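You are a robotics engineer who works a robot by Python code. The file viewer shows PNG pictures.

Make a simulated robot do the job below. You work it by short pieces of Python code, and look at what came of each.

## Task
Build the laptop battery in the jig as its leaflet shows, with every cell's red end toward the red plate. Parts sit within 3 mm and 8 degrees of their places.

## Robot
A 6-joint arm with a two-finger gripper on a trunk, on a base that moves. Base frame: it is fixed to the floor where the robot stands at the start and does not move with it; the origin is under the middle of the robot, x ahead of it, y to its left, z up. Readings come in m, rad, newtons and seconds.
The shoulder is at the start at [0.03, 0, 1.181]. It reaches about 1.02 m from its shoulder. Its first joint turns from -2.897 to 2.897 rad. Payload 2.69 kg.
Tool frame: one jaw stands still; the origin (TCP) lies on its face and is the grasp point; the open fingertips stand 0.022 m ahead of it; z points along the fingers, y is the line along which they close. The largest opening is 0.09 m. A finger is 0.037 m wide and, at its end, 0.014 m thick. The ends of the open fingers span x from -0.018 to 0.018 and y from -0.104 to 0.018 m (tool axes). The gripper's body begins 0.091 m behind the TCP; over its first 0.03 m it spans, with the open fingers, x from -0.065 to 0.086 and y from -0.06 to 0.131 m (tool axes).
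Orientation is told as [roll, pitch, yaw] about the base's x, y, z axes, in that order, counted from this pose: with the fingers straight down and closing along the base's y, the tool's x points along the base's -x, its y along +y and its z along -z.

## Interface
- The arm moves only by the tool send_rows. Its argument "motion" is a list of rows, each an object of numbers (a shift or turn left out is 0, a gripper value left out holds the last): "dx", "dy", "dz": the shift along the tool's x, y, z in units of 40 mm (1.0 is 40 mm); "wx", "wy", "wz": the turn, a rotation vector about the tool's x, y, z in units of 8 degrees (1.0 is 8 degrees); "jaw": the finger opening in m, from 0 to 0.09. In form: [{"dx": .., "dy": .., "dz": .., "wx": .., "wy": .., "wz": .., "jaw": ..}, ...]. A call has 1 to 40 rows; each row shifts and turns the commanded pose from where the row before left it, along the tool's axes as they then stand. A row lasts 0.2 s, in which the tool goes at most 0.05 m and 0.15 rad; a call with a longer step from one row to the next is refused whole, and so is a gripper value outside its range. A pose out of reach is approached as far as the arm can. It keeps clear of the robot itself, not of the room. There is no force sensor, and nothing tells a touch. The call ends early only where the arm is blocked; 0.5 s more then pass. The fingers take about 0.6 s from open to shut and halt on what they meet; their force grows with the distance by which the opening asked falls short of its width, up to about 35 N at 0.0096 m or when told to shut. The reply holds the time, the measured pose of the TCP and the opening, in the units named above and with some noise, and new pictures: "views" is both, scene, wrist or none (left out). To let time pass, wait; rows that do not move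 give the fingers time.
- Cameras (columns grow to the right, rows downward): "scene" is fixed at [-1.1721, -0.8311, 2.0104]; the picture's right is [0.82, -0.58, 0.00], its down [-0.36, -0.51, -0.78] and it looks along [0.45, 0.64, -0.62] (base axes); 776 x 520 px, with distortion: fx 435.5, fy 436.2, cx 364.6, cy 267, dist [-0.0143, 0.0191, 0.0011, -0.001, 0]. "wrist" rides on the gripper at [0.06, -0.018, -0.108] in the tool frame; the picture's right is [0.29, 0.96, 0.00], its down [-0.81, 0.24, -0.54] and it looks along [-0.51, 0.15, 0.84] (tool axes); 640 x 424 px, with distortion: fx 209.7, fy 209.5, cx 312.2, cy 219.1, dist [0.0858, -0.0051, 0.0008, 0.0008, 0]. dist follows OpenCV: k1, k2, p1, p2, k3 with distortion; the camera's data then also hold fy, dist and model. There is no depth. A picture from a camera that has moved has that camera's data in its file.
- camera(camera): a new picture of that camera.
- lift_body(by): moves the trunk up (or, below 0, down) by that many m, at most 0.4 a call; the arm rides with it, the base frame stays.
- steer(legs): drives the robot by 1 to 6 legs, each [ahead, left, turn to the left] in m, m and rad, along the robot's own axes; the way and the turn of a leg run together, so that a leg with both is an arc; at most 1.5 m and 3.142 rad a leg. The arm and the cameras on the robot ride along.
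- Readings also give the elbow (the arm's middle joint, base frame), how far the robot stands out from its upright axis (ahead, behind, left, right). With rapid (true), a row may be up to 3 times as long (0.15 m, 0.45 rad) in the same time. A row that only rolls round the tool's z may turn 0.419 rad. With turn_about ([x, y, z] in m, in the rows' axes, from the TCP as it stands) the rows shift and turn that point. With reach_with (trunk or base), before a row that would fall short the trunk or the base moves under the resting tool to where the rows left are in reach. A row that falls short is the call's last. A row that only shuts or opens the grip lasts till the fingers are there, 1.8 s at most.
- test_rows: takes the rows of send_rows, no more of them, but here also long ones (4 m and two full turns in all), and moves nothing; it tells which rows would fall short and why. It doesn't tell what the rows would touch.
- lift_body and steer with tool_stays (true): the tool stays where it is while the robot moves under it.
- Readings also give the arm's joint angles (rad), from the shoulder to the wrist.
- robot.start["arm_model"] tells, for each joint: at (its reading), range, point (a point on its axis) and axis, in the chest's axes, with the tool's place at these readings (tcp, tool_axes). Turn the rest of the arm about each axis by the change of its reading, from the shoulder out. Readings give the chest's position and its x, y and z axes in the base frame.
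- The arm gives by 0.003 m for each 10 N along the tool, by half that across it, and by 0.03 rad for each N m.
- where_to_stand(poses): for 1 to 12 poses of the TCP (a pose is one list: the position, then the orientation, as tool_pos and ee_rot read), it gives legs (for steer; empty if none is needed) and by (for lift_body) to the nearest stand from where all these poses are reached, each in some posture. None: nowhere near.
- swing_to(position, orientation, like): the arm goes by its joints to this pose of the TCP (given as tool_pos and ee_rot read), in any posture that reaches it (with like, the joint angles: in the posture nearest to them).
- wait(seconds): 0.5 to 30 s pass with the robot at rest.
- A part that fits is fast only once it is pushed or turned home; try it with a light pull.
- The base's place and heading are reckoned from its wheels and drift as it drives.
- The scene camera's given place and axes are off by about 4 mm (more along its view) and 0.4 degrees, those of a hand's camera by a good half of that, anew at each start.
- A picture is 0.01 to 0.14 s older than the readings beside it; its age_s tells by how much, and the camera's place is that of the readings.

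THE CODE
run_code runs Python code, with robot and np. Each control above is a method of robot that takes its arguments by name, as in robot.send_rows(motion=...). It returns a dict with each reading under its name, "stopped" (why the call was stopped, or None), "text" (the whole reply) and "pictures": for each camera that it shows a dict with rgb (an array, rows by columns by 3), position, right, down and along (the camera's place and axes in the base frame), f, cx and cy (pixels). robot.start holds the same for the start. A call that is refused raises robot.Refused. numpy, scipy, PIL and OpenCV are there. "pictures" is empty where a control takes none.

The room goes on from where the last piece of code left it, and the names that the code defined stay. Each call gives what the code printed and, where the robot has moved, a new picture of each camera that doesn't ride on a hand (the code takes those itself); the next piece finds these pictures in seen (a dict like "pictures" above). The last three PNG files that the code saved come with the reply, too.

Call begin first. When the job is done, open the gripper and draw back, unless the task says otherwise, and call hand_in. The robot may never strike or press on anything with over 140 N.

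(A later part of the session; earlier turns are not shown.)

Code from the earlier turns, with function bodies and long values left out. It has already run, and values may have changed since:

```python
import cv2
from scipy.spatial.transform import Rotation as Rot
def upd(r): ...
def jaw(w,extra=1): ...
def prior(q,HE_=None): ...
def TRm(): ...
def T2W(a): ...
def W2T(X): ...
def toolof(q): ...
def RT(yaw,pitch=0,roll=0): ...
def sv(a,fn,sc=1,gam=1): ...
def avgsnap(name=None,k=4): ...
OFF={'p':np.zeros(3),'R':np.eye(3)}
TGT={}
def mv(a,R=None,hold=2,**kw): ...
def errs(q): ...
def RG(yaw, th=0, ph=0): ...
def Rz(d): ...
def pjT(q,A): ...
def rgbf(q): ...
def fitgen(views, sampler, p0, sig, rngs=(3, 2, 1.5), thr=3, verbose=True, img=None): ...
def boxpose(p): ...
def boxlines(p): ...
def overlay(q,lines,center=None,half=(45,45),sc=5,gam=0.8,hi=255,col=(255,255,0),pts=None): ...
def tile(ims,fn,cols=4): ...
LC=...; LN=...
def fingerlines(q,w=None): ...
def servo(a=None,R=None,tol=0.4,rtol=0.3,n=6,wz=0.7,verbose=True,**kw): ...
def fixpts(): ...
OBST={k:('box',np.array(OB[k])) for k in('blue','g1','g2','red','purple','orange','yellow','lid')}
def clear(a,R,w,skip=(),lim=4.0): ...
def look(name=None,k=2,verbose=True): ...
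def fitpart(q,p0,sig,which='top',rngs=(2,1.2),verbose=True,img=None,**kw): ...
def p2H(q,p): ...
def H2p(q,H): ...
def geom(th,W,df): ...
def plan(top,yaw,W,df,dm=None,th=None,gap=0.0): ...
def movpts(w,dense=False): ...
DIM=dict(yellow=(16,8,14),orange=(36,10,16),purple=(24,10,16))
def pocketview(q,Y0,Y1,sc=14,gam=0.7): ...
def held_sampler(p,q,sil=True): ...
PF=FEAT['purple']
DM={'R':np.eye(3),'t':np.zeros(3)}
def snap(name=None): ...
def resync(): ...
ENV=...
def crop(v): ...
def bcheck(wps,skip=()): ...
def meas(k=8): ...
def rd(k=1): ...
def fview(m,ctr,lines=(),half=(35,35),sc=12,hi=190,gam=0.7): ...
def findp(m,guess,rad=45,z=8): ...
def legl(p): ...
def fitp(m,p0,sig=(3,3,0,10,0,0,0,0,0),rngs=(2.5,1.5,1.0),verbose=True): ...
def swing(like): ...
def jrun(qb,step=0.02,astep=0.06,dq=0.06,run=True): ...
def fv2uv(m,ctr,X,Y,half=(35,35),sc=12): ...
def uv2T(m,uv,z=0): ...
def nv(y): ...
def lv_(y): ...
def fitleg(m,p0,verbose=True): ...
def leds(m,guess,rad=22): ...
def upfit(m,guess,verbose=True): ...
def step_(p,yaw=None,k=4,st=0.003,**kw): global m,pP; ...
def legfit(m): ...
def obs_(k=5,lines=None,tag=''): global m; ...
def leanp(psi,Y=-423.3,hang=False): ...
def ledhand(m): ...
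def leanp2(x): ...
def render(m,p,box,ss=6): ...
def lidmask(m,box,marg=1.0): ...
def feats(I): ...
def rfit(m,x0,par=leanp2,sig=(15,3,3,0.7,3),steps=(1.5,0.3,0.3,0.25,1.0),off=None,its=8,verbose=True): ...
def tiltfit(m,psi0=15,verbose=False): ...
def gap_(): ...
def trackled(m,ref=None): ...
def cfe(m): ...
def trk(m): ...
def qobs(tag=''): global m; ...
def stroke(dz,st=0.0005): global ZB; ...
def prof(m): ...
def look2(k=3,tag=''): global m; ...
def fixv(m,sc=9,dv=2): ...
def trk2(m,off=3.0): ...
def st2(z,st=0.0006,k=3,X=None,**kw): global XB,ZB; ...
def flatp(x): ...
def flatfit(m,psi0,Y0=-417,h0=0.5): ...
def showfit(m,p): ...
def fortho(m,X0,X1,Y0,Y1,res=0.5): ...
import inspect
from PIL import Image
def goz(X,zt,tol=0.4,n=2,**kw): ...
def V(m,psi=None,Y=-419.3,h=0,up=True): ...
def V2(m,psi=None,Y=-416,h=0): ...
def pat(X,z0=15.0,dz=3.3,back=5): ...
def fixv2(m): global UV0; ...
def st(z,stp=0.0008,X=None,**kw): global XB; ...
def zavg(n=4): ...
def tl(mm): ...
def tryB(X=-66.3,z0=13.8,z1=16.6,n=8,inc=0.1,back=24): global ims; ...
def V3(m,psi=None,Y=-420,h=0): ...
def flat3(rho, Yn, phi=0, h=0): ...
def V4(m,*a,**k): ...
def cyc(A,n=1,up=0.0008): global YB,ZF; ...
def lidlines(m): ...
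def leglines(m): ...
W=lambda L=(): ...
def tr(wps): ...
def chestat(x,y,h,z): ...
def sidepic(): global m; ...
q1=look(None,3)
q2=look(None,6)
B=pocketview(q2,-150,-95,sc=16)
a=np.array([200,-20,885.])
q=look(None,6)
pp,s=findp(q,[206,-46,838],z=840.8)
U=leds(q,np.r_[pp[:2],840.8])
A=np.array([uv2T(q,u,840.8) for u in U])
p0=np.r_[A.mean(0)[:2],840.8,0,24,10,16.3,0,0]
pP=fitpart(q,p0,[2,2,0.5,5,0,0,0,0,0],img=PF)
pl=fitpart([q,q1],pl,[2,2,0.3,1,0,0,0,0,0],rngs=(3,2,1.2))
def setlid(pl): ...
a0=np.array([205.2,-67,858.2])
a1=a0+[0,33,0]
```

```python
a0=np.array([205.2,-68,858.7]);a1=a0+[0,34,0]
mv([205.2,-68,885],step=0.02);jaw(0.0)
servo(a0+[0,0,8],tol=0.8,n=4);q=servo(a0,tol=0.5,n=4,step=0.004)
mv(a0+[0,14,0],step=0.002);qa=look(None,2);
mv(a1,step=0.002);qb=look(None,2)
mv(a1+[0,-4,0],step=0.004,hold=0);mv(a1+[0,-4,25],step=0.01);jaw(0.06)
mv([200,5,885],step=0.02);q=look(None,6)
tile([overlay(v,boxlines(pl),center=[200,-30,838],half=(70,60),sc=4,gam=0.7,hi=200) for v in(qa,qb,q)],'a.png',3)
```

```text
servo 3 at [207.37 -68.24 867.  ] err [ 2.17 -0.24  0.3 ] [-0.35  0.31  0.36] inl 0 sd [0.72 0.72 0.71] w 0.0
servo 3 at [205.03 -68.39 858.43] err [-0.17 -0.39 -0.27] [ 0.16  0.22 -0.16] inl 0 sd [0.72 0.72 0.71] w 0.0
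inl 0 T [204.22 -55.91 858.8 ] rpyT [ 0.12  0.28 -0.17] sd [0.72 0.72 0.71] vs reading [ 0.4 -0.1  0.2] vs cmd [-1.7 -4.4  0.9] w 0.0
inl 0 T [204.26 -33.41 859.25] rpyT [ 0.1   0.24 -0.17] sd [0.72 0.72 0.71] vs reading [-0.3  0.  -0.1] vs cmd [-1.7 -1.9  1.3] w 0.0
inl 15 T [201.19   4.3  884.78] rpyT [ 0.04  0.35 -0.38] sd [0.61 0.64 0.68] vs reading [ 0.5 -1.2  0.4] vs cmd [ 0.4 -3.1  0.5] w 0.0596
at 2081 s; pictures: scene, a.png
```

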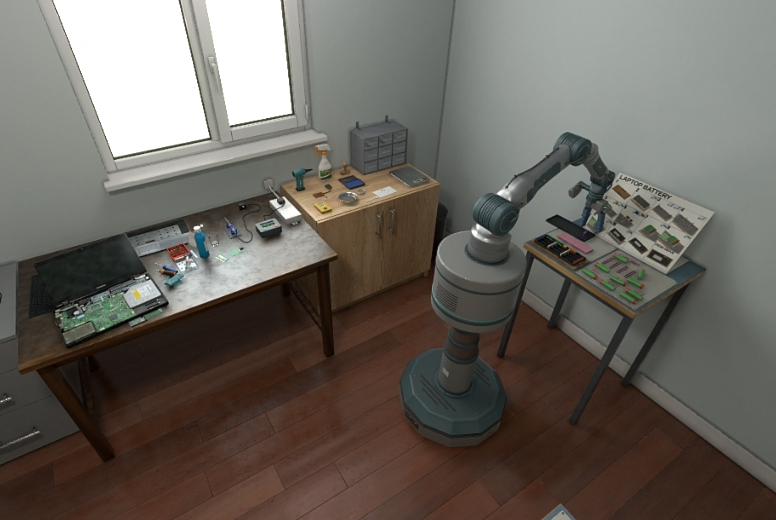

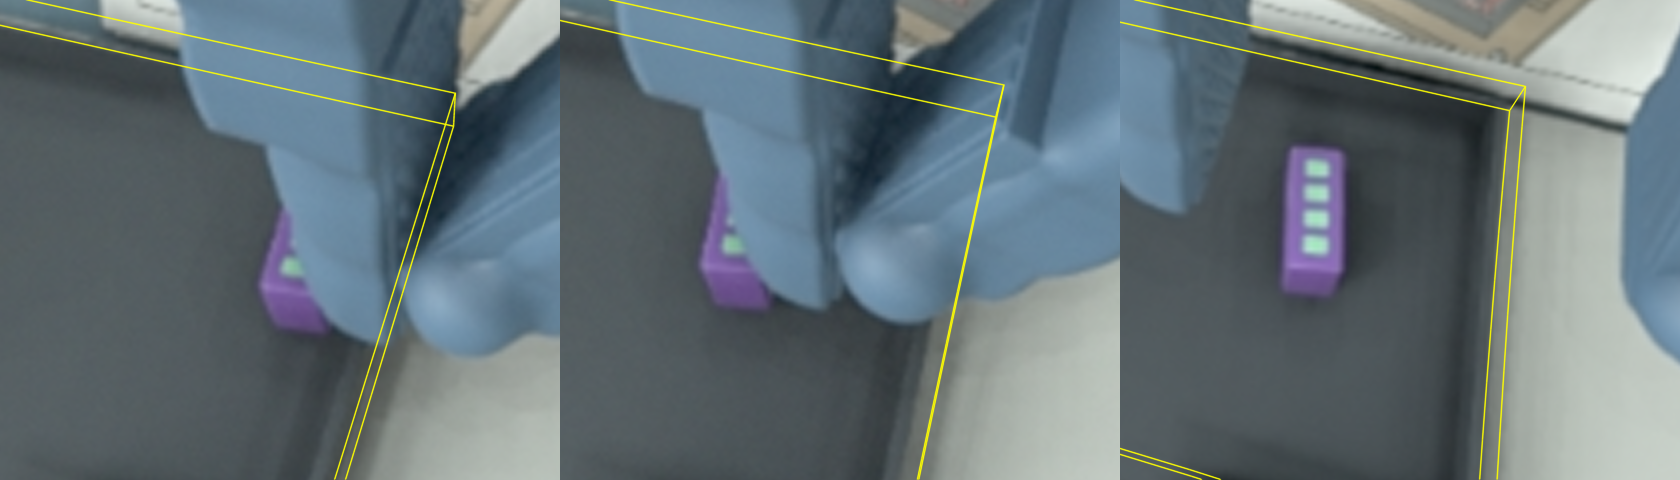

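```python
U=leds(q,[203,-20,841]);A=np.array([uv2T(q,u,841.3) for u in U]);d=np.linalg.svd(A-A.mean(0))[2][0];yw=(np.degrees(np.arctan2(d[1],d[0]))+90)%180-90;print(A.mean(0),yw)
pP=fitpart(q,np.r_[A.mean(0)[:2],841.3,yw,24,10,16.3,0,0],[2,2,0.6,5,0,0,0,0,0],img=PF)
mv([170,-45,895],step=0.02);q2=look(None,6);
fitpart(q2,pP,[2,2,0.6,3,0,0,0,0,0],img=PF)
mv([215,-50,900],RT(-25),step=0.02);q3=look(None,6)
fitpart(q3,pP,[2,2,0.6,3,0,0,0,0,0],img=PF)
pP=fitpart([q2,q3],pP,[2,2,1,3,0,0,0,0,0],img=PF)
tile([overlay(v,boxlines(pP),half=(25,25),sc=10,gam=0.7,hi=200) for v in(q,q2,q3)],'a.png',3)
for th in (22,25,28):
    print(th,[(round(df,1),np.round(geom(th,10,df)[:2],1)) for df in (8,9,10,11)])
```

```text
[200.2167 -14.1903 841.3   ] 10.80273706455796
fit [199.65 -13.85 842.13  10.64  24.    10.    16.3    0.     0.  ] sd [0.28 0.07 0.55 0.52 0.   0.   0.   0.   0.  ] n 42 med 0.76
inl 53 T [172.52 -47.54 896.15] rpyT [ 0.21  0.3  -0.2 ] sd [0.18 0.09 0.12] vs reading [ 2.6 -1.8  1.6] vs cmd [ 1.8 -5.   1.9] w 0.0596
Traceback (most recent call last):
  File "code343", line 4, in <module>
    fitpart(q2,pP,[2,2,0.6,3,0,0,0,0,0],img=PF)
    ~~~~~~~^^^^^^^^^^^^^^^^^^^^^^^^^^^^^^^^^^^^
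  File "code63", line 3, in fitpart
    return fitgen([q] if isinstance(q,dict) else q,boxsampler(which=which,trim=0.8,ds=1.5,**kw),p0,sig,rngs=rngs,verbose=verbose,img=img)
  File "code44", line 60, in fitgen
    s_=least_squares(res,p[fr],diff_step=None,x_scale=1.0,max_nfev=15);p[fr]=s_.x
  File "code44", line 57, in res
    r=np.concatenate([((pjT(q,f(pp)[0][ok])-m)*nr).sum(1)*w for q,f,m,nr,ok,w in D])/0.35
      ~~~~~~~~~~~~~~^^^^^^^^^^^^^^^^^^^^^^^^^^^^^^^^^^^^^^^^^^^^^^^^^^^^^^^^^^^^^^^^
ValueError: need at least one array to concatenate
at 2082 s; pictures: scene
```

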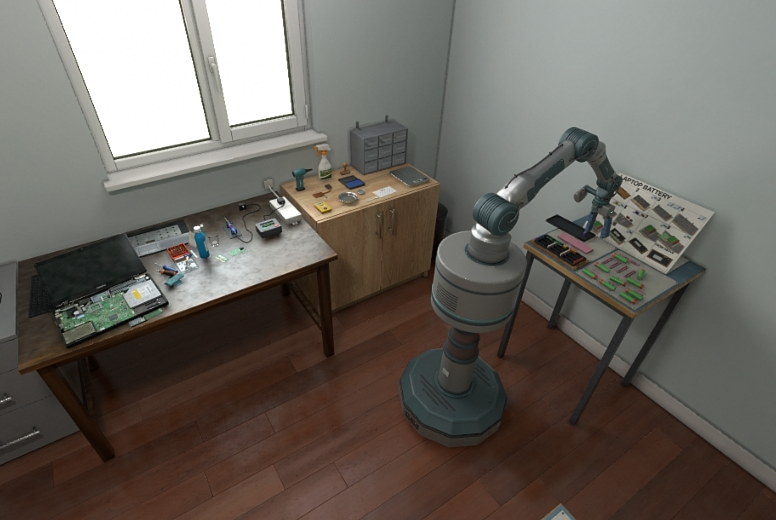

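```python
mv([160,12,895],step=0.02);q2=look(None,6);
fitpart(q2,pP,[2,2,0.6,3,0,0,0,0,0],img=PF)
mv([175,-10,895],RT(35),step=0.02);q3=look(None,6)
try:
    fitpart(q3,pP,[2,2,0.6,3,0,0,0,0,0],img=PF)
    pP=fitpart([q2,q3],pP,[2,2,1,3,0,0,0,0,0],img=PF)
except Exception as e: print(e)
tile([overlay(v,boxlines(pP),half=(25,25),sc=10,gam=0.7,hi=200) for v in(q,q2,q3)],'a.png',3)
for th in (22,25,28):
    print(th,[(round(df,1),np.round(geom(th,10,df)[:2],1)) for df in (8,9,10,11)])
```

```text
inl 76 T [161.85   9.04 896.36] rpyT [ 0.06  0.33 -0.24] sd [0.21 0.09 0.16] vs reading [ 2.7 -1.8 -0.6] vs cmd [ 1.1 -5.4  2.1] w 0.0596
fit [199.35 -14.38 841.71  13.24  24.    10.    16.3    0.     0.  ] sd [0.47 0.11 0.58 0.7  0.   0.   0.   0.   0.  ] n 30 med 0.74
inl 22 T [174.34 -10.89 893.92] rpyT [ 0.2   0.02 34.98] sd [0.44 0.59 0.52] vs reading [-0.  -0.  -0.4] vs cmd [-1.4 -3.3 -0.3] w 0.0596
fit [200.27 -13.73 842.11   1.29  24.    10.    16.3    0.     0.  ] sd [0.35 0.2  0.59 0.8  0.   0.   0.   0.   0.  ] n 27 med 0.91
fit [201.47 -14.51 839.13  12.12  24.    10.    16.3    0.     0.  ] sd [0.23 0.08 0.3  0.47 0.   0.   0.   0.   0.  ] n 66 med 0.8
22 [(8, array([ 7.7, -1.9])), (9, array([ 8.2, -0.6])), (10, array([8.7, 0.8])), (11, array([9.3, 2.2]))]
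25 [(8, array([ 7.7, -0.8])), (9, array([8.4, 0.6])), (10, array([9. , 2.1])), (11, array([9.6, 3.6]))]
28 [(8, array([7.9, 0.4])), (9, array([8.6, 2. ])), (10, array([9.4, 3.5])), (11, array([10.1,  5.1]))]
at 2084 s; pictures: scene, a.png
```

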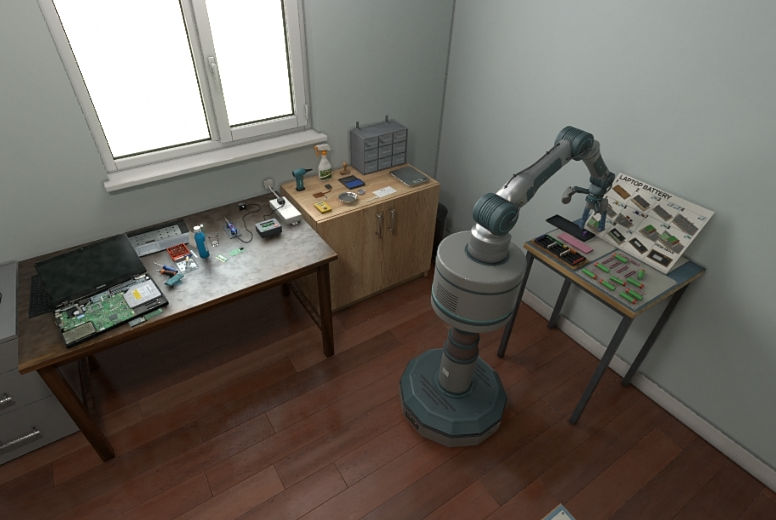

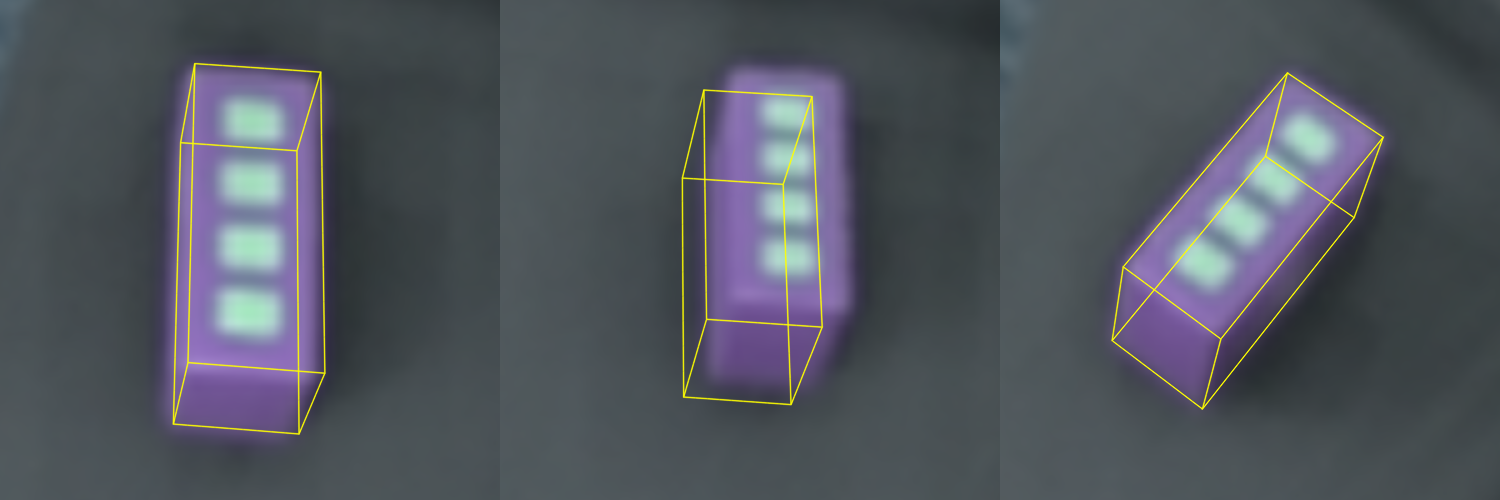

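```python
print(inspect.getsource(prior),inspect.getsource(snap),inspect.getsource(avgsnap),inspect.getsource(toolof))
E=[]
for a,yw in(([150,-20,930],0),([100,-40,920],0),([30,-60,910],0),([20,10,920],0),([120,20,920],0)):
    mv(a,RT(yw));v=look(None,1,False);E.append(np.r_[v['tp'],v['P']-v['tp'],Rot.from_matrix(v['R']@v['tR'].T).as_rotvec()]);print(a,v['nin'],(E[-1][3:6]*1e3).round(1),np.degrees(E[-1][6:]).round(2))
E=np.array(E)
```

```text
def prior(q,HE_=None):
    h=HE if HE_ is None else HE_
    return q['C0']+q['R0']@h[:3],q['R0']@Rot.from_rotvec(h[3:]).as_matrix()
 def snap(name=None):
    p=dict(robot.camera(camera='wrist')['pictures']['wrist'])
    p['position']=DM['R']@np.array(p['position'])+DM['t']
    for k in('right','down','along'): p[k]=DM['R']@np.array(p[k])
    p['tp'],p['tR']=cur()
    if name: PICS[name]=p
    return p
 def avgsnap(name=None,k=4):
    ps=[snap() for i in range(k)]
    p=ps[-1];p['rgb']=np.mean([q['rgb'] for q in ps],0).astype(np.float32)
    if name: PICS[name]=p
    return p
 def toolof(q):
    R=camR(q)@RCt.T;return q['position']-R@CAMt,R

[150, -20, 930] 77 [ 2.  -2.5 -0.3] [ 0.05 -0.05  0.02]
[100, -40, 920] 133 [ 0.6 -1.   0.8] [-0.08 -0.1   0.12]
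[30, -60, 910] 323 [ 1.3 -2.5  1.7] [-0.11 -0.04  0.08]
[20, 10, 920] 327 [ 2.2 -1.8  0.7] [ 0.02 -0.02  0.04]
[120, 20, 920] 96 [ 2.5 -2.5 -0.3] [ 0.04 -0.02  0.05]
at 2090 s; pictures: scene
```

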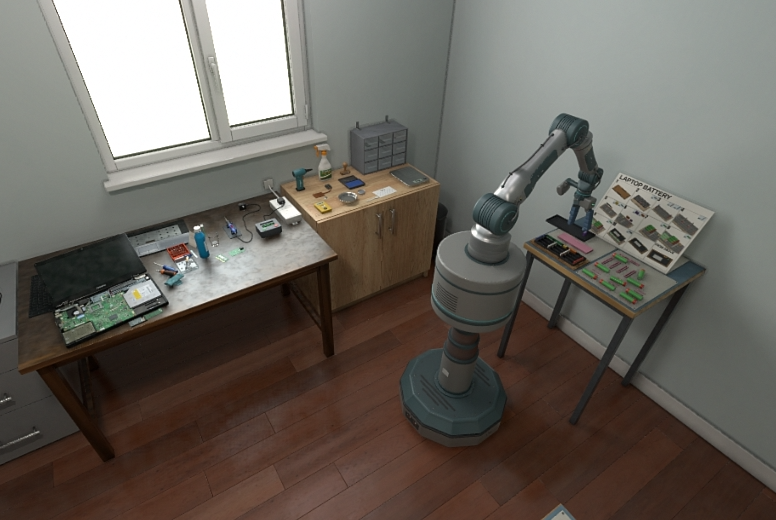

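```python
DM['t']=DM['t']+E[:,3:6].mean(0);resync()
mv([160,12,895],RT(0),step=0.02);q2=look(None,6)
pP=fitpart(q2,np.r_[199.5,-14.3,841.6,12,24,10,16.3,0,0],[2,2,0.4,3,0,0,0,0,0],img=PF)
def pgrip(p,th=26,df=9.8,side=-4,gap=0.8):
    a,R,inf=plan(p[:3]+Rz(p[3])@[side,0,0],p[3],10,df,th=th,gap=gap);return a,R,inf
a,R,inf=pgrip(pP);print(a,inf,clear(a,R,inf['w']+8))
jaw(0.02)
mv(a+[0,0,40],R,step=0.02);mv(a+[0,0,16],step=0.01);q=look(None,4)
p1=fitpart(q,pP,[2,2,1,3,0,0,0,0,0],img=PF)
tile([overlay(q,boxlines(p1)+fingerlines(q),center=p1[:3],half=(50,50),sc=8,gam=0.7,hi=200)],'a.png',1)
```

```text
inl 80 T [158.38  10.44 897.24] rpyT [ 0.07 -0.12 -0.03] sd [0.21 0.09 0.16] vs reading [ 0.7  0.  -1.6] vs cmd [-1.6 -1.6  2.2] w 0.0596
fit [199.56 -14.41 841.46  12.79  24.    10.    16.3    0.     0.  ] sd [0.38 0.11 0.39 0.75 0.   0.   0.   0.   0.  ] n 30 med 0.47
[195.2939 -13.6843 851.781 ] {'w': 8.9, 'th': 26, 'dm': np.float64(2.3), 'hy': array([-0.2213,  0.9752,  0.    ])} [('moving', 'lid', 1.5), ('moving', 'mat', 3.3), ('moving', 'lidE1', -0.7), ('body', 'leaflet', -0.1)]
inl 27 T [196.79 -14.31 871.02] rpyT [25.75 -0.2  12.71] sd [0.19 0.11 0.13] vs reading [ 1.6 -0.8 -0.6] vs cmd [ 1.5 -0.6  3.2] w 0.0195
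fit [199.25 -14.11 841.76  11.21  24.    10.    16.3    0.     0.  ] sd [0.47 0.54 0.88 0.89 0.   0.   0.   0.   0.  ] n 20 med 0.32
at 2095 s; pictures: scene, a.png
```

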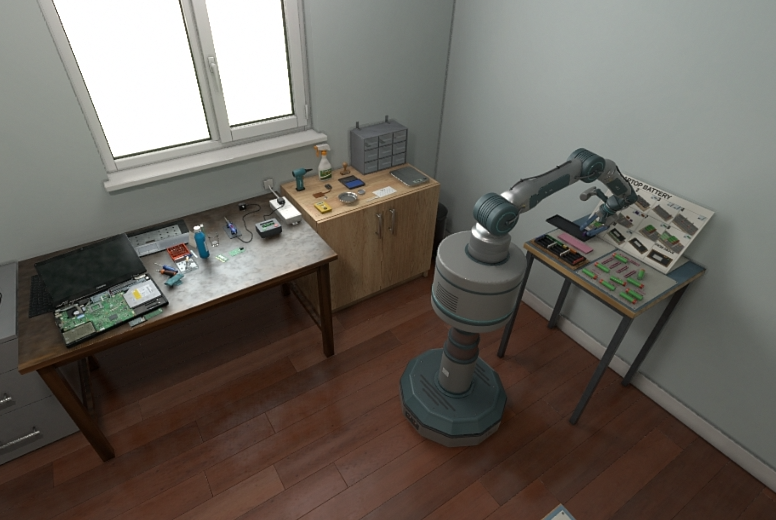

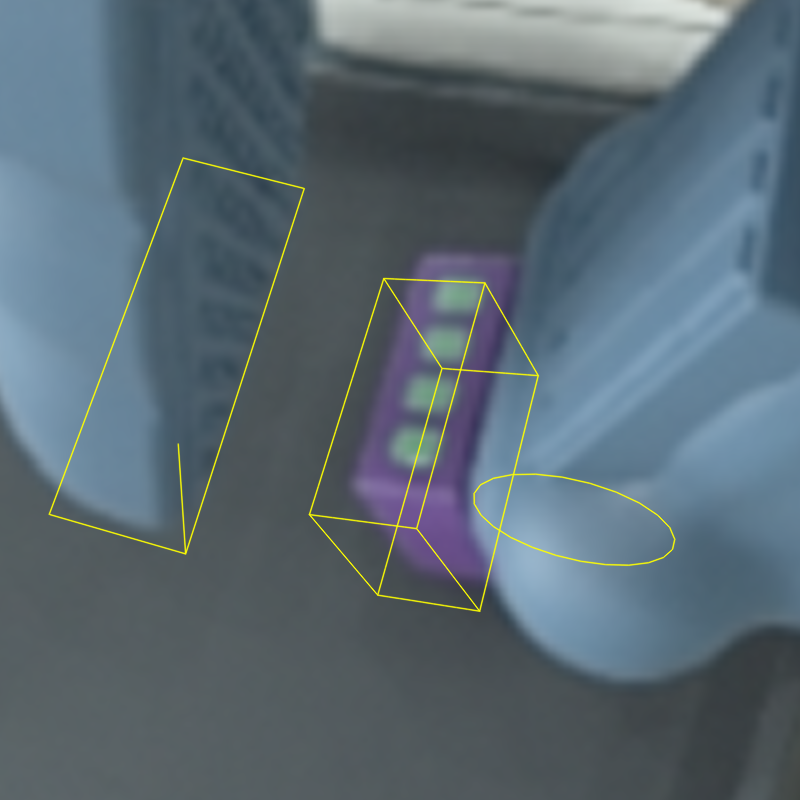

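```python
U=leds(q,[202,-16,841]);A=np.array([uv2T(q,u,841.6) for u in U]);print(A.round(2))
U=leds(q2,[202,-16,841]);A=np.array([uv2T(q2,u,841.6) for u in U]);print(A.round(2))
print(clear(TGT['a'],TGT['R'],20,lim=8),W2T(LC),TRm().T@LN,errs(q))
sv(overlay(q,boxlines(pl)+boxlines(pP)+[np.array([[247,-200,823],[247,28,823]])],center=uv2T(q,np.array([320,212]),830),half=(320,212),sc=2,gam=0.7,hi=230),'a.png')
sc_=seen['scene']['rgb'];sv(sc_[130:300,520:720],'b.png',sc=5)
```

```text
[[195.31 -17.65 841.6 ]
 [200.22 -16.74 841.6 ]
 [210.32 -14.73 841.6 ]
 [205.17 -15.79 841.6 ]]
[[205.15 -16.12 841.6 ]
 [195.76 -17.84 841.6 ]
 [200.39 -17.06 841.6 ]
 [210.16 -14.88 841.6 ]]
[('moving', 'lidE1', 7.1), ('body', 'leaflet', 7.9)] [ 274.7813 -129.9515  871.9203] [-0.8666  0.0005  0.499 ] (array([ 1.4961, -0.6244,  3.2407]), array([-0.2007, -0.246 , -0.0794]))
at 2095 s; pictures: a.png, b.png
```

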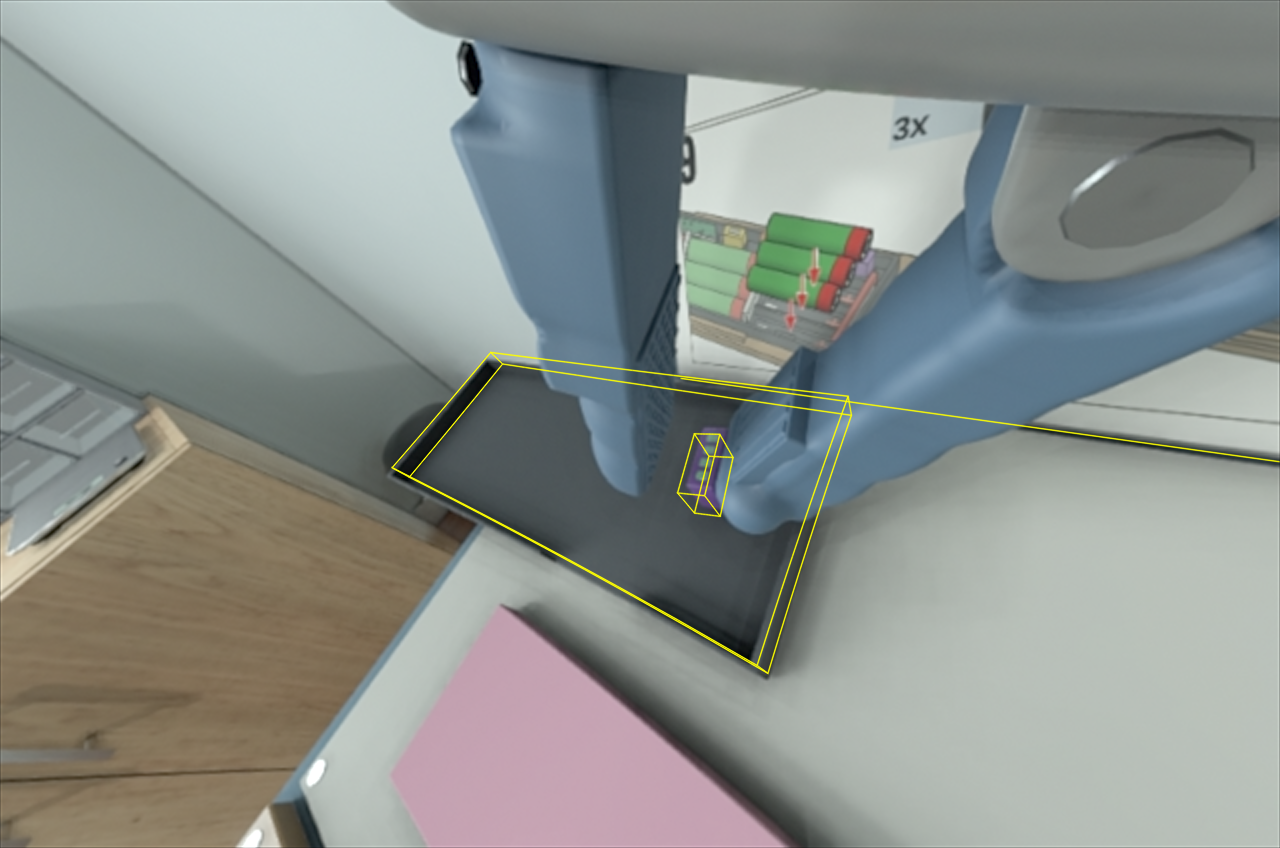

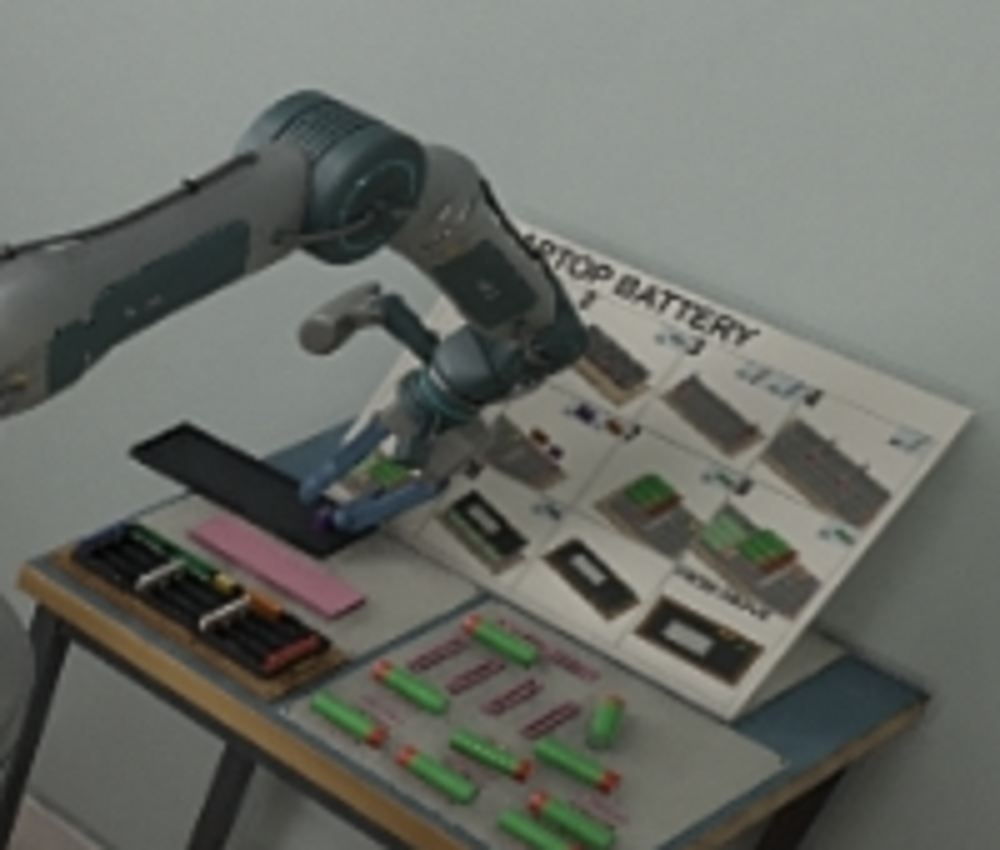

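```python
def ledfit(q,g,z=841.6):
    U=leds(q,np.r_[g[:2],z],rad=20);A=np.array([uv2T(q,u,z) for u in U]);d=np.linalg.svd(A-A.mean(0))[2][0]
    yw=(np.degrees(np.arctan2(d[1],d[0]))-g[3]+90)%180-90+g[3];s=np.sort((A-A.mean(0))@d)
    return np.r_[A.mean(0)[:2],z-0.3,yw,24,10,16.3,0,0],np.diff(s).round(1)
pP,s=ledfit(q,np.r_[202.8,-16.3,841,11]);print(pP,s)
pl[:2]+=[1.2,-1.0];setlid(pl)
for yw in (11,7):
  for w in (12.5,14):
    p=pP.copy();p[3]=yw;a,R,inf=pgrip(p,gap=0.8+(11-yw)*0.2);print(yw,w,a.round(1),inf['dm'],clear(a,R,w))
B=np.array([[x,y,z] for x in(-65,86) for y in(-62,135) for z in(-91,-200)])@(TRm().T@R).T+a;print((((T2W(B)-LC)@LN)*1e3).round(0))
```

```text
[202.7547 -16.2239 841.3     11.0116  24.      10.      16.3      0.       0.    ] [5.  5.  5.3]
11 12.5 [198.5 -15.4 851.6] 2.3 [('moving', 'lidE1', -0.7), ('body', 'leaflet', -0.0)]
11 14 [198.5 -15.4 851.6] 2.3 [('moving', 'lid', 3.4), ('moving', 'lidE1', -0.8), ('body', 'leaflet', -0.0)]
7 12.5 [198.5 -14.3 851.6] 2.3 [('moving', 'lidE1', 0.2), ('body', 'leaflet', 6.9)]
7 14 [198.5 -14.3 851.6] 2.3 [('moving', 'lid', 3.4), ('moving', 'lidE1', -0.5), ('body', 'leaflet', 6.9)]
[ 17.  61.  79. 123. 147. 191. 209. 253.]
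at 2095 s; pictures: none, as the robot has not moved
```

```python
for th,df in((0,15.0),(2,14.0)):
    a,R,inf=plan(pP[:3],pP[3]+90,24,df,th=th,gap=1.0);print('len',th,a.round(1),inf,clear(a,R,inf['w']+4.5),clear(a,R,inf['w']))
for th,df in((10,14.5),(14,13.3),(18,12.2)):
    a,R,inf=plan(pP[:3],pP[3],10,df,th=th,gap=0.8);print('thick',th,a.round(1),inf,clear(a,R,inf['w']+4))
```

```text
len 0 [189.2 -18.9 848.3] {'w': 23.7, 'th': 0, 'dm': np.float64(2.5), 'hy': array([-0.9816, -0.191 ,  0.    ])} [('fixed', 'lid', 1.5), ('fixed', 'mat', 3.3), ('moving', 'lidS1', 3.2), ('moving', 'leaflet', 12.6), ('body', 'leaflet', 12.8)] [('fixed', 'lid', 1.5), ('fixed', 'mat', 3.3), ('body', 'leaflet', 12.8)]
len 2 [189.5 -18.8 849.3] {'w': 23.8, 'th': 2, 'dm': np.float64(2.6), 'hy': array([-0.9816, -0.191 ,  0.    ])} [('fixed', 'lid', 2.5), ('moving', 'lidS1', 3.0), ('moving', 'leaflet', 12.1), ('body', 'leaflet', 8.7)] [('fixed', 'lid', 2.5), ('body', 'leaflet', 8.7)]
thick 10 [201.7 -11.  848.6] {'w': 9.7, 'th': 10, 'dm': np.float64(1.6), 'hy': array([-0.191 ,  0.9816,  0.    ])} [('fixed', 'lid', 2.1), ('fixed', 'mat', 3.9), ('moving', 'lidE1', 2.7), ('body', 'leaflet', 14.8)]
thick 14 [201.9 -11.7 849.5] {'w': 9.6, 'th': 14, 'dm': np.float64(1.7), 'hy': array([-0.191 ,  0.9816,  0.    ])} [('fixed', 'lid', 3.4), ('moving', 'lidE1', 2.1), ('body', 'leaflet', 10.4)]
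thick 18 [202.  -12.6 850.3] {'w': 9.5, 'th': 18, 'dm': np.float64(2.0), 'hy': array([-0.191 ,  0.9816,  0.    ])} [('moving', 'lidE1', 1.4), ('body', 'leaflet', 5.9)]
at 2095 s; pictures: none, as the robot has not moved
```

```python
a,R,inf=plan(pP[:3],pP[3]+90,24,14.2,th=1.5,gap=1.2);W_=inf['w'];print(a,inf)
mv(TGT['a']+[-25,0,40],step=0.015);jaw(0.032)
mv(a+[-25,0,55],R);mv(a+[0,0,22],R,step=0.015)
def relservo(dz,tol=0.5,n=4,fn=None):
    for i in range(n):
        q=look(None,2,False)
        try: p,s=ledfit(q,pP)
        except Exception as e: s=[]
        ok=len(s)==3 and np.abs(s-5).max()<1.0
        d=(p[:3]-pP[:3]) if ok else np.zeros(3)
        e=W2T(q['P'])-d-(a+[0,0,dz]);er=errs(q)[1];print('  rel',e.round(2),er.round(2),'part',d.round(1),s,q['nin'])
        if np.abs(e).max()<tol or i==n-1: break
        OFF['p']=OFF['p']-TRm()@(np.where(np.abs(e)>1.3,0.9,0.6)*e)*1e-3;mv(TGT['a'],test=False)
    return q
q=relservo(22)
Image.fromarray(overlay(q,boxlines(pP)+fingerlines(q),center=pP[:3],half=(60,50),sc=7,gam=0.7,hi=200)).save('a.png')
```

```text
[189.213  -18.859  849.1134] {'w': 23.8, 'th': 1.5, 'dm': np.float64(2.5), 'hy': array([-0.9816, -0.191 ,  0.    ])}
  rel [ 1.85 -0.69  1.69] [-0.02  0.08 -0.18] part [-0. -0.  0.] [5.  5.1 5.1] 34
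  rel [0.05 0.08 0.07] [-0.04  0.02 -0.18] part [ 0.1 -0.1  0. ] [4.9 5.  5.1] 33
at 2102 s; pictures: scene, a.png
```

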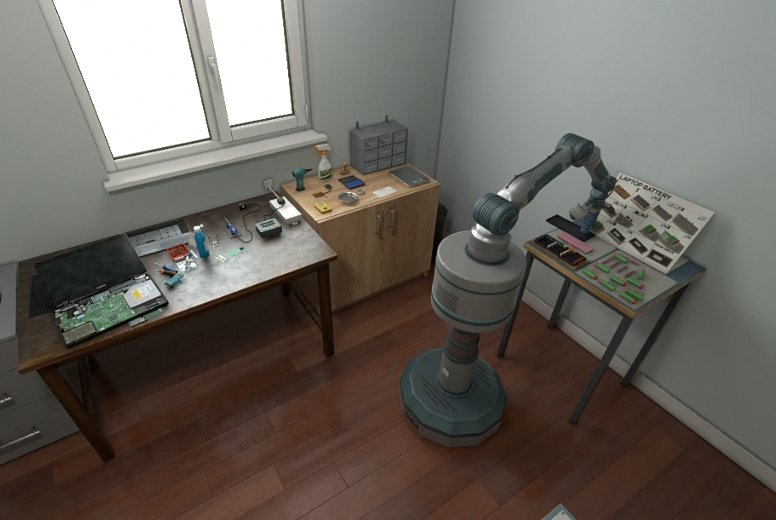

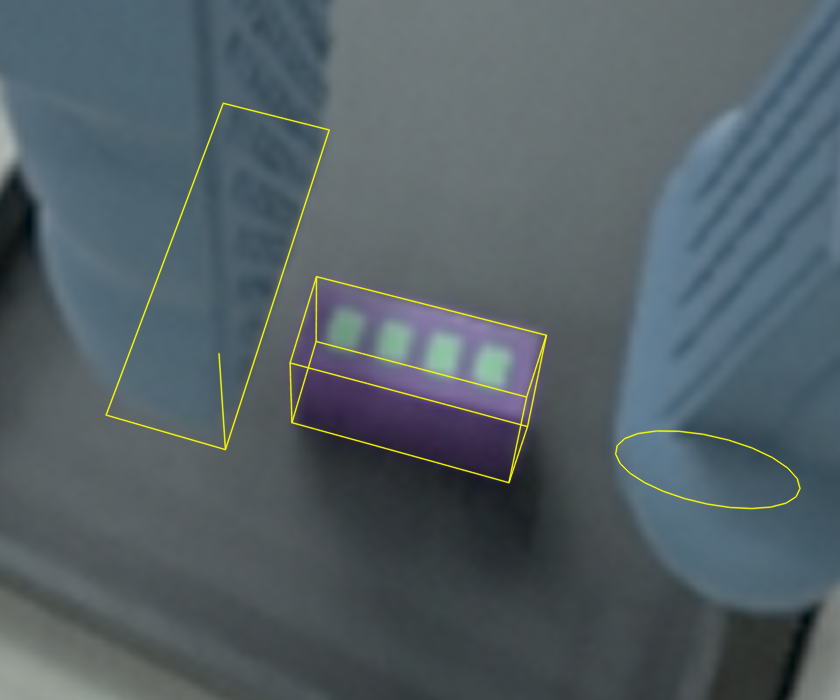

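```python
print(jaw(0.0285,2))
mv(a+[0,0,10],step=0.004);q=relservo(10,n=2)
mv(a+[0,0,3],step=0.003);q=relservo(3,n=3)
mv(a,step=0.003);q=relservo(0,n=2,tol=0.7)
ims=[overlay(q,boxlines(pP),center=pP[:3],half=(60,45),sc=7,gam=0.7,hi=200)]
print('grip',jaw((W_-3)*1e-3,3));qa=look(None,3,False);print(ledfit(qa,pP),errs(qa))
ims.append(overlay(qa,boxlines(pP),center=pP[:3],half=(60,45),sc=7,gam=0.7,hi=200));tile(ims,'a.png',2)
```

```text
0.0287
  rel [-0.68 -0.67 -0.44] [ 0.02  0.11 -0.18] part [-0.1 -0.   0. ] [4.9 5.1 4.9] 27
  rel [ 0.62 -0.26 -0.1 ] [ 0.05  0.14 -0.17] part [0. 0. 0.] [4.9 5.1] 27
  rel [ 0.68 -0.79  0.26] [ 0.03  0.16 -0.16] part [0. 0. 0.] [5. 5.] 22
  rel [0.41 0.6  0.56] [ 0.05  0.11 -0.19] part [0. 0. 0.] [5. 5.] 8
  rel [-0.24  0.76  0.05] [ 0.05  0.01 -0.13] part [0. 0. 0.] [5. 5.] 6
  rel [-0.6   0.1   0.64] [ 0.01 -0.01 -0.14] part [0. 0. 0.] [5. 5.] 8
grip 0.0234
(array([202.1196, -14.2853, 841.3   ,  10.5177,  24.    ,  10.    ,  16.3   ,   0.    ,   0.    ]), array([5., 5.])) (array([-1.1699,  0.9777, -0.09  ]), array([-0.1564, -0.127 , -0.1807]))
at 2109 s; pictures: scene, a.png
```

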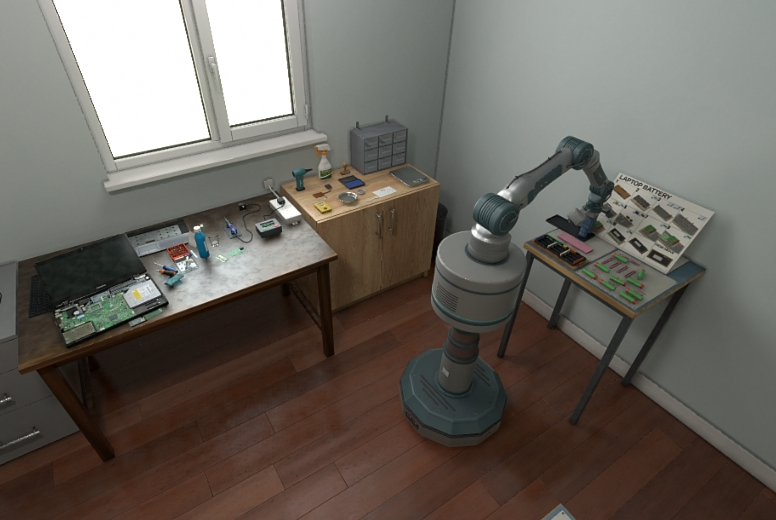

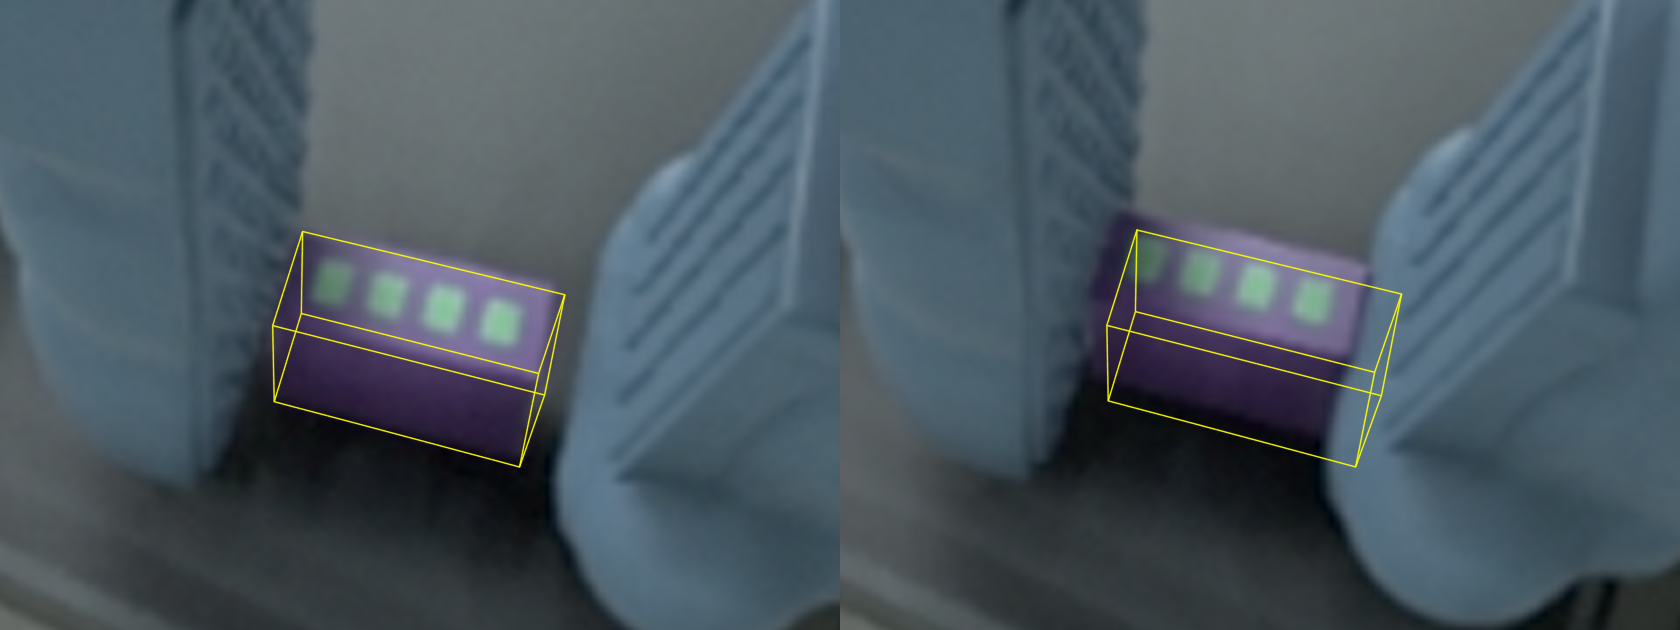

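```python
def hcrop(q,uv=None,sc=8):
    u,v=uv;I=rgbf(q)[v-35:v+35,u-45:u+45][::-1,::-1];return cv2.resize((255*np.clip(I/200,0,1)**0.7).astype(np.float32),None,fx=sc,fy=sc,interpolation=cv2.INTER_CUBIC).clip(0,255).astype(np.uint8)
uvP=np.round(pjT(qa,pP[:3])).astype(int);print(uvP)
def ledpx(q):
    I=rgbf(q);F=np.clip(I[...,1]-0.65*I[...,0]-0.2*I[...,2],0,None);u,v=uvP;F=F[v-22:v+22,u-28:u+28];M=np.clip(F-0.55*F.max(),0,None);yy,xx=np.mgrid[-22:22,-28:28]
    G=np.clip(PF(q)[v-30:v+30,u-35:u+35]-8,0,6);y2,x2=np.mgrid[-30:30,-35:35]
    return np.round([(M*xx).sum()/M.sum(),(M*yy).sum()/M.sum(),(G*x2).sum()/G.sum(),(G*y2).sum()/G.sum()],2)
print(ledpx(qa));ims=[hcrop(qa,uvP)]
mv(a+[0,0,4],step=0.002);q=look(None,3,False);print(ledpx(q),q['jaw']);ims.append(hcrop(q,uvP))
upd(robot.wait(seconds=6));q=look(None,3,False);print(ledpx(q),q['jaw']);ims.append(hcrop(q,uvP))
tile([cv2.resize(i,None,fx=0.8,fy=0.8) for i in ims],'a.png',3)
```

```text
[286 199]
[-2.17  3.01  2.77 -2.07]
[-2.13  3.05  2.9  -3.  ] 0.0234
[-2.16  3.05  2.94 -2.8 ] 0.0234
at 2116 s; pictures: scene, a.png
```

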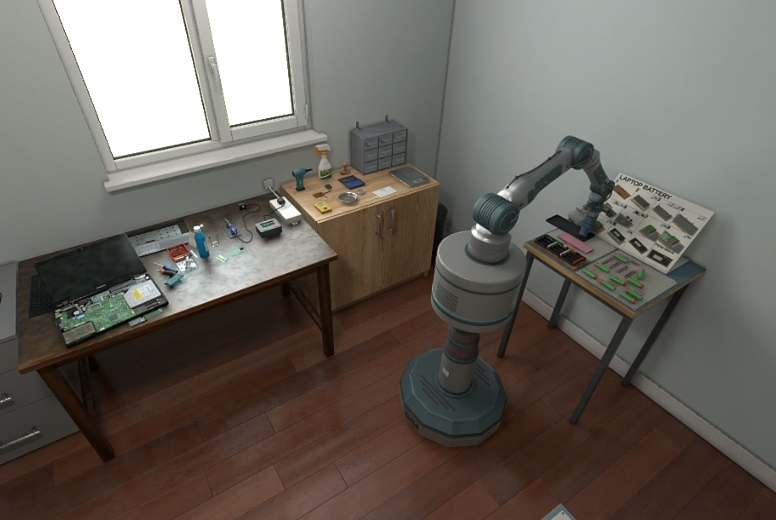

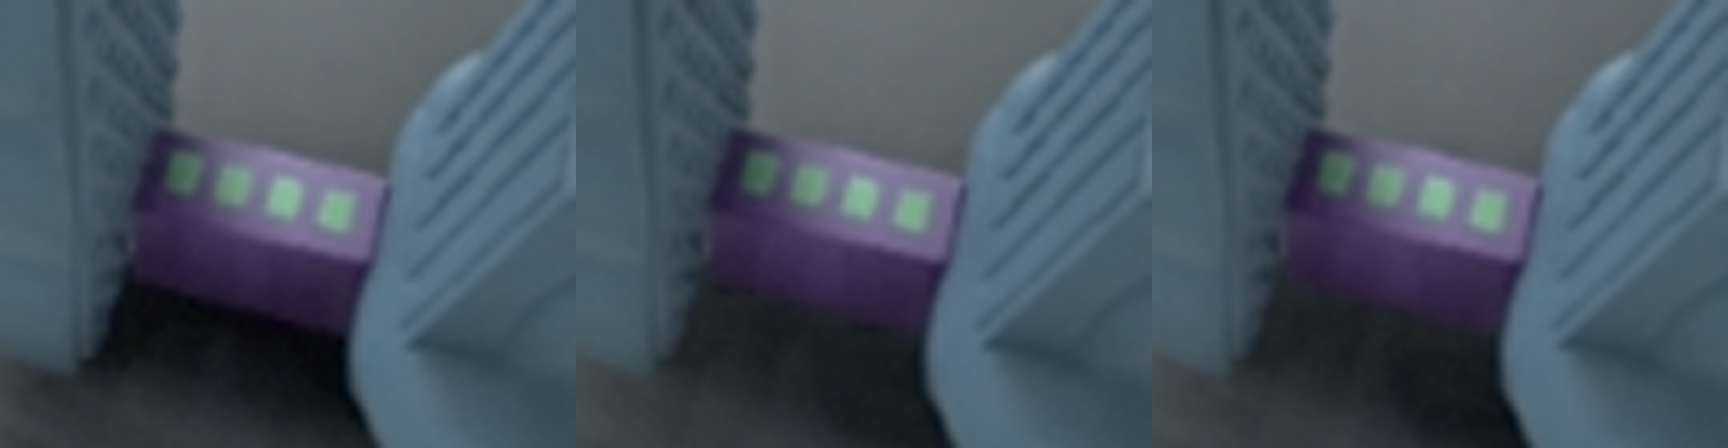

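```python
H=p2H(q,np.r_[pP[:3]+[-1.2*0.98,-1.2*0.19,4],pP[3:]]);print(H['t'])
mv(a+[0,0,22],step=0.006);mv([100,-60,872],step=0.015);q=look(None,2,False);print(ledpx(q),q['jaw'])
Rr=RG(0,1.5);mv([102,-73,872],Rr,step=0.015,astep=0.09);q=look(None,6);print(ledpx(q),q['jaw'])
H['t']=np.array([-1.0,-12.3,7.5])
pe=H2p(q,H);U=leds(q,pe[:3],rad=25);print(U,pe.round(1))
Image.fromarray(overlay(q,boxlines(pe),center=pe[:3],half=(45,35),sc=12,gam=0.7,hi=220)).save('a.png')
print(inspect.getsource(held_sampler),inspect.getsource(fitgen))
```

```text
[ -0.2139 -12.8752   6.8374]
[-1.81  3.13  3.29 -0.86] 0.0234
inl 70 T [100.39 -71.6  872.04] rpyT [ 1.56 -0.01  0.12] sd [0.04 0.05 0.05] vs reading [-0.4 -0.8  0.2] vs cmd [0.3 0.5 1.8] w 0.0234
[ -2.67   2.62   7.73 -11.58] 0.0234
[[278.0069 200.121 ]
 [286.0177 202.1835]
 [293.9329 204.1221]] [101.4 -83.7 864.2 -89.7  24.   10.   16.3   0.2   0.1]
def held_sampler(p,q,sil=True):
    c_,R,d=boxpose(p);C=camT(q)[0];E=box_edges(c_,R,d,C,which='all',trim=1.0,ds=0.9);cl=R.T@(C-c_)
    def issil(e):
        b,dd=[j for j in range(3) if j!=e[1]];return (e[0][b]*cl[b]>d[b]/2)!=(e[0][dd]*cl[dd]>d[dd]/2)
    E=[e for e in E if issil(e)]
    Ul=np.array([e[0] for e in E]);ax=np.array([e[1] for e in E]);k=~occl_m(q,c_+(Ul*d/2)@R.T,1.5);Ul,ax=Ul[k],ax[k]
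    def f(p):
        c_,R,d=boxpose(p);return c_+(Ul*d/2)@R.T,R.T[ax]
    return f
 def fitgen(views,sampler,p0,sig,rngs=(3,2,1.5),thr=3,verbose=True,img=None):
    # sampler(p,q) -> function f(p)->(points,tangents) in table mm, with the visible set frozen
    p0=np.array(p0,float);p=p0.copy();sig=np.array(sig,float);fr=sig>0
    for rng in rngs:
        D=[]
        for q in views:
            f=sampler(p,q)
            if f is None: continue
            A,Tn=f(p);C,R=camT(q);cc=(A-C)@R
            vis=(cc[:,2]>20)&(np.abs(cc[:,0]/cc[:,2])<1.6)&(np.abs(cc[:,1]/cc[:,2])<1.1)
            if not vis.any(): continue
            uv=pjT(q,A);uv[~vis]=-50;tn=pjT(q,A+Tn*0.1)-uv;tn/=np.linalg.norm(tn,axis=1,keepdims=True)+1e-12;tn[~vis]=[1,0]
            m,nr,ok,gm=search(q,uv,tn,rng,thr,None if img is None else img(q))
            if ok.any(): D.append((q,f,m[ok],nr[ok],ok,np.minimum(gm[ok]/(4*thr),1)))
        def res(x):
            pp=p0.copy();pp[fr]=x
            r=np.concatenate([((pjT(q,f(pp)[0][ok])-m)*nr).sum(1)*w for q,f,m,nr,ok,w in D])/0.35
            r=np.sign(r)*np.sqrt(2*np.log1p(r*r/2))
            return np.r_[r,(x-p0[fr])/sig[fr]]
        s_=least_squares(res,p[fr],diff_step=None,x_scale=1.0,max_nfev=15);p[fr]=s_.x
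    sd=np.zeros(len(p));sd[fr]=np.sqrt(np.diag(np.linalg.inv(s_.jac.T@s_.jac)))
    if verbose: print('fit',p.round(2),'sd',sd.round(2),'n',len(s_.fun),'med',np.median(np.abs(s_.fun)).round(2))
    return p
at 2124 s; pictures: scene, a.png
```

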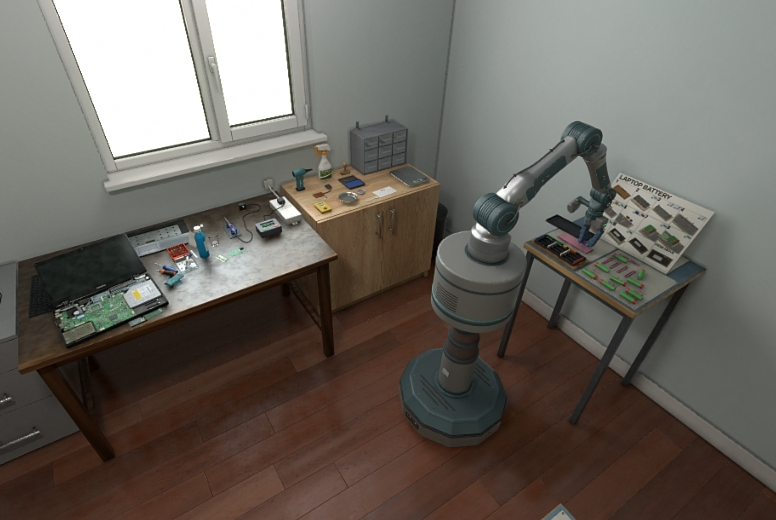

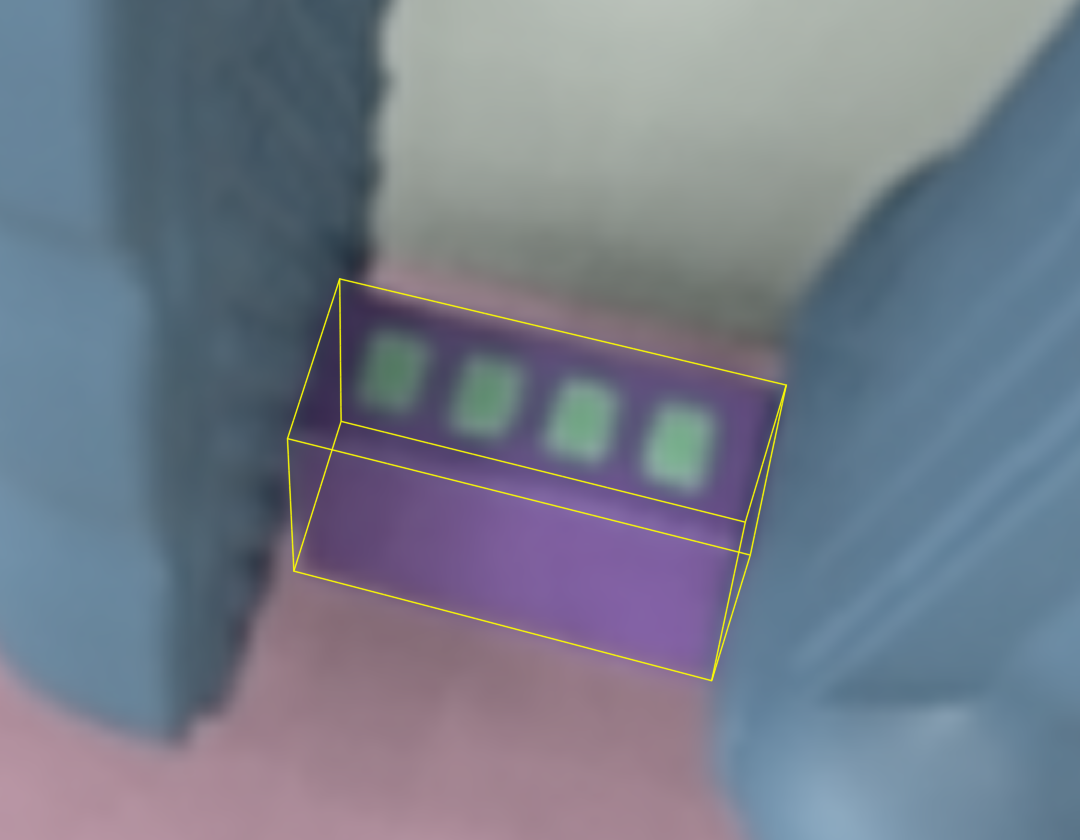

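```python
b=np.array([104,-75,856.6])
q=servo(b+[0,0,5],Rr,tol=0.6,n=3,step=0.006)
for dz in (1.5,0,-0.7):
    mv(b+[0,0,dz],step=0.002);q=look(None,2,False);print(dz,errs(q)[0].round(2),ledpx(q))
print(jaw(0.029,2));mv(b+[0,1.5,0.3],step=0.002);mv(b+[0,1.5,22],step=0.005)
jaw(0.05);mv([104,-62,885],RT(0),step=0.01);q=look(None,6)
pP,s=ledfit(q,np.r_[105,-87,849,90],z=849.1);print(pP.round(2),s)
mv([112,-85,890],RT(-90),step=0.02);q2=look(None,6)
p2,s=ledfit(q2,pP,z=849.1);print(p2.round(2),s)
tile([overlay(v,boxlines(pP),half=(30,30),sc=10,gam=0.7,hi=230) for v in(q,q2)],'a.png',2)
```

```text
servo 2 at [104.12 -75.15 862.81] err [ 0.12 -0.15  1.21] [0.14 0.08 0.18] inl 46 sd [0.06 0.06 0.06] w 0.0234
1.5 [-0.75  0.65  0.81] [ -2.53   2.65   7.35 -11.83]
0 [-1.2  -0.16  0.92] [ -2.47   2.66   7.23 -12.01]
-0.7 [-0.87 -0.02  0.95] [ -2.49   2.67   7.05 -12.45]
0.0293
inl 88 T [102.97 -61.89 885.03] rpyT [-0.07  0.04  0.18] sd [0.04 0.05 0.05] vs reading [-0.6  0.  -2.1] vs cmd [0.7 0.7 1.3] w 0.0499
[104.01 -87.36 848.8   90.19  24.    10.    16.3    0.     0.  ] [5. 5. 5.]
inl 143 T [112.33 -87.08 891.27] rpyT [ -0.49  -0.13 -90.19] sd [0.08 0.04 0.03] vs reading [ 1.7 -0.3 -0.3] vs cmd [ 2.1 -1.5  2.5] w 0.0499
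[104.36 -87.69 848.8   88.55  24.    10.    16.3    0.     0.  ] [4.9 5.  5.1]
at 2137 s; pictures: scene, a.png
```

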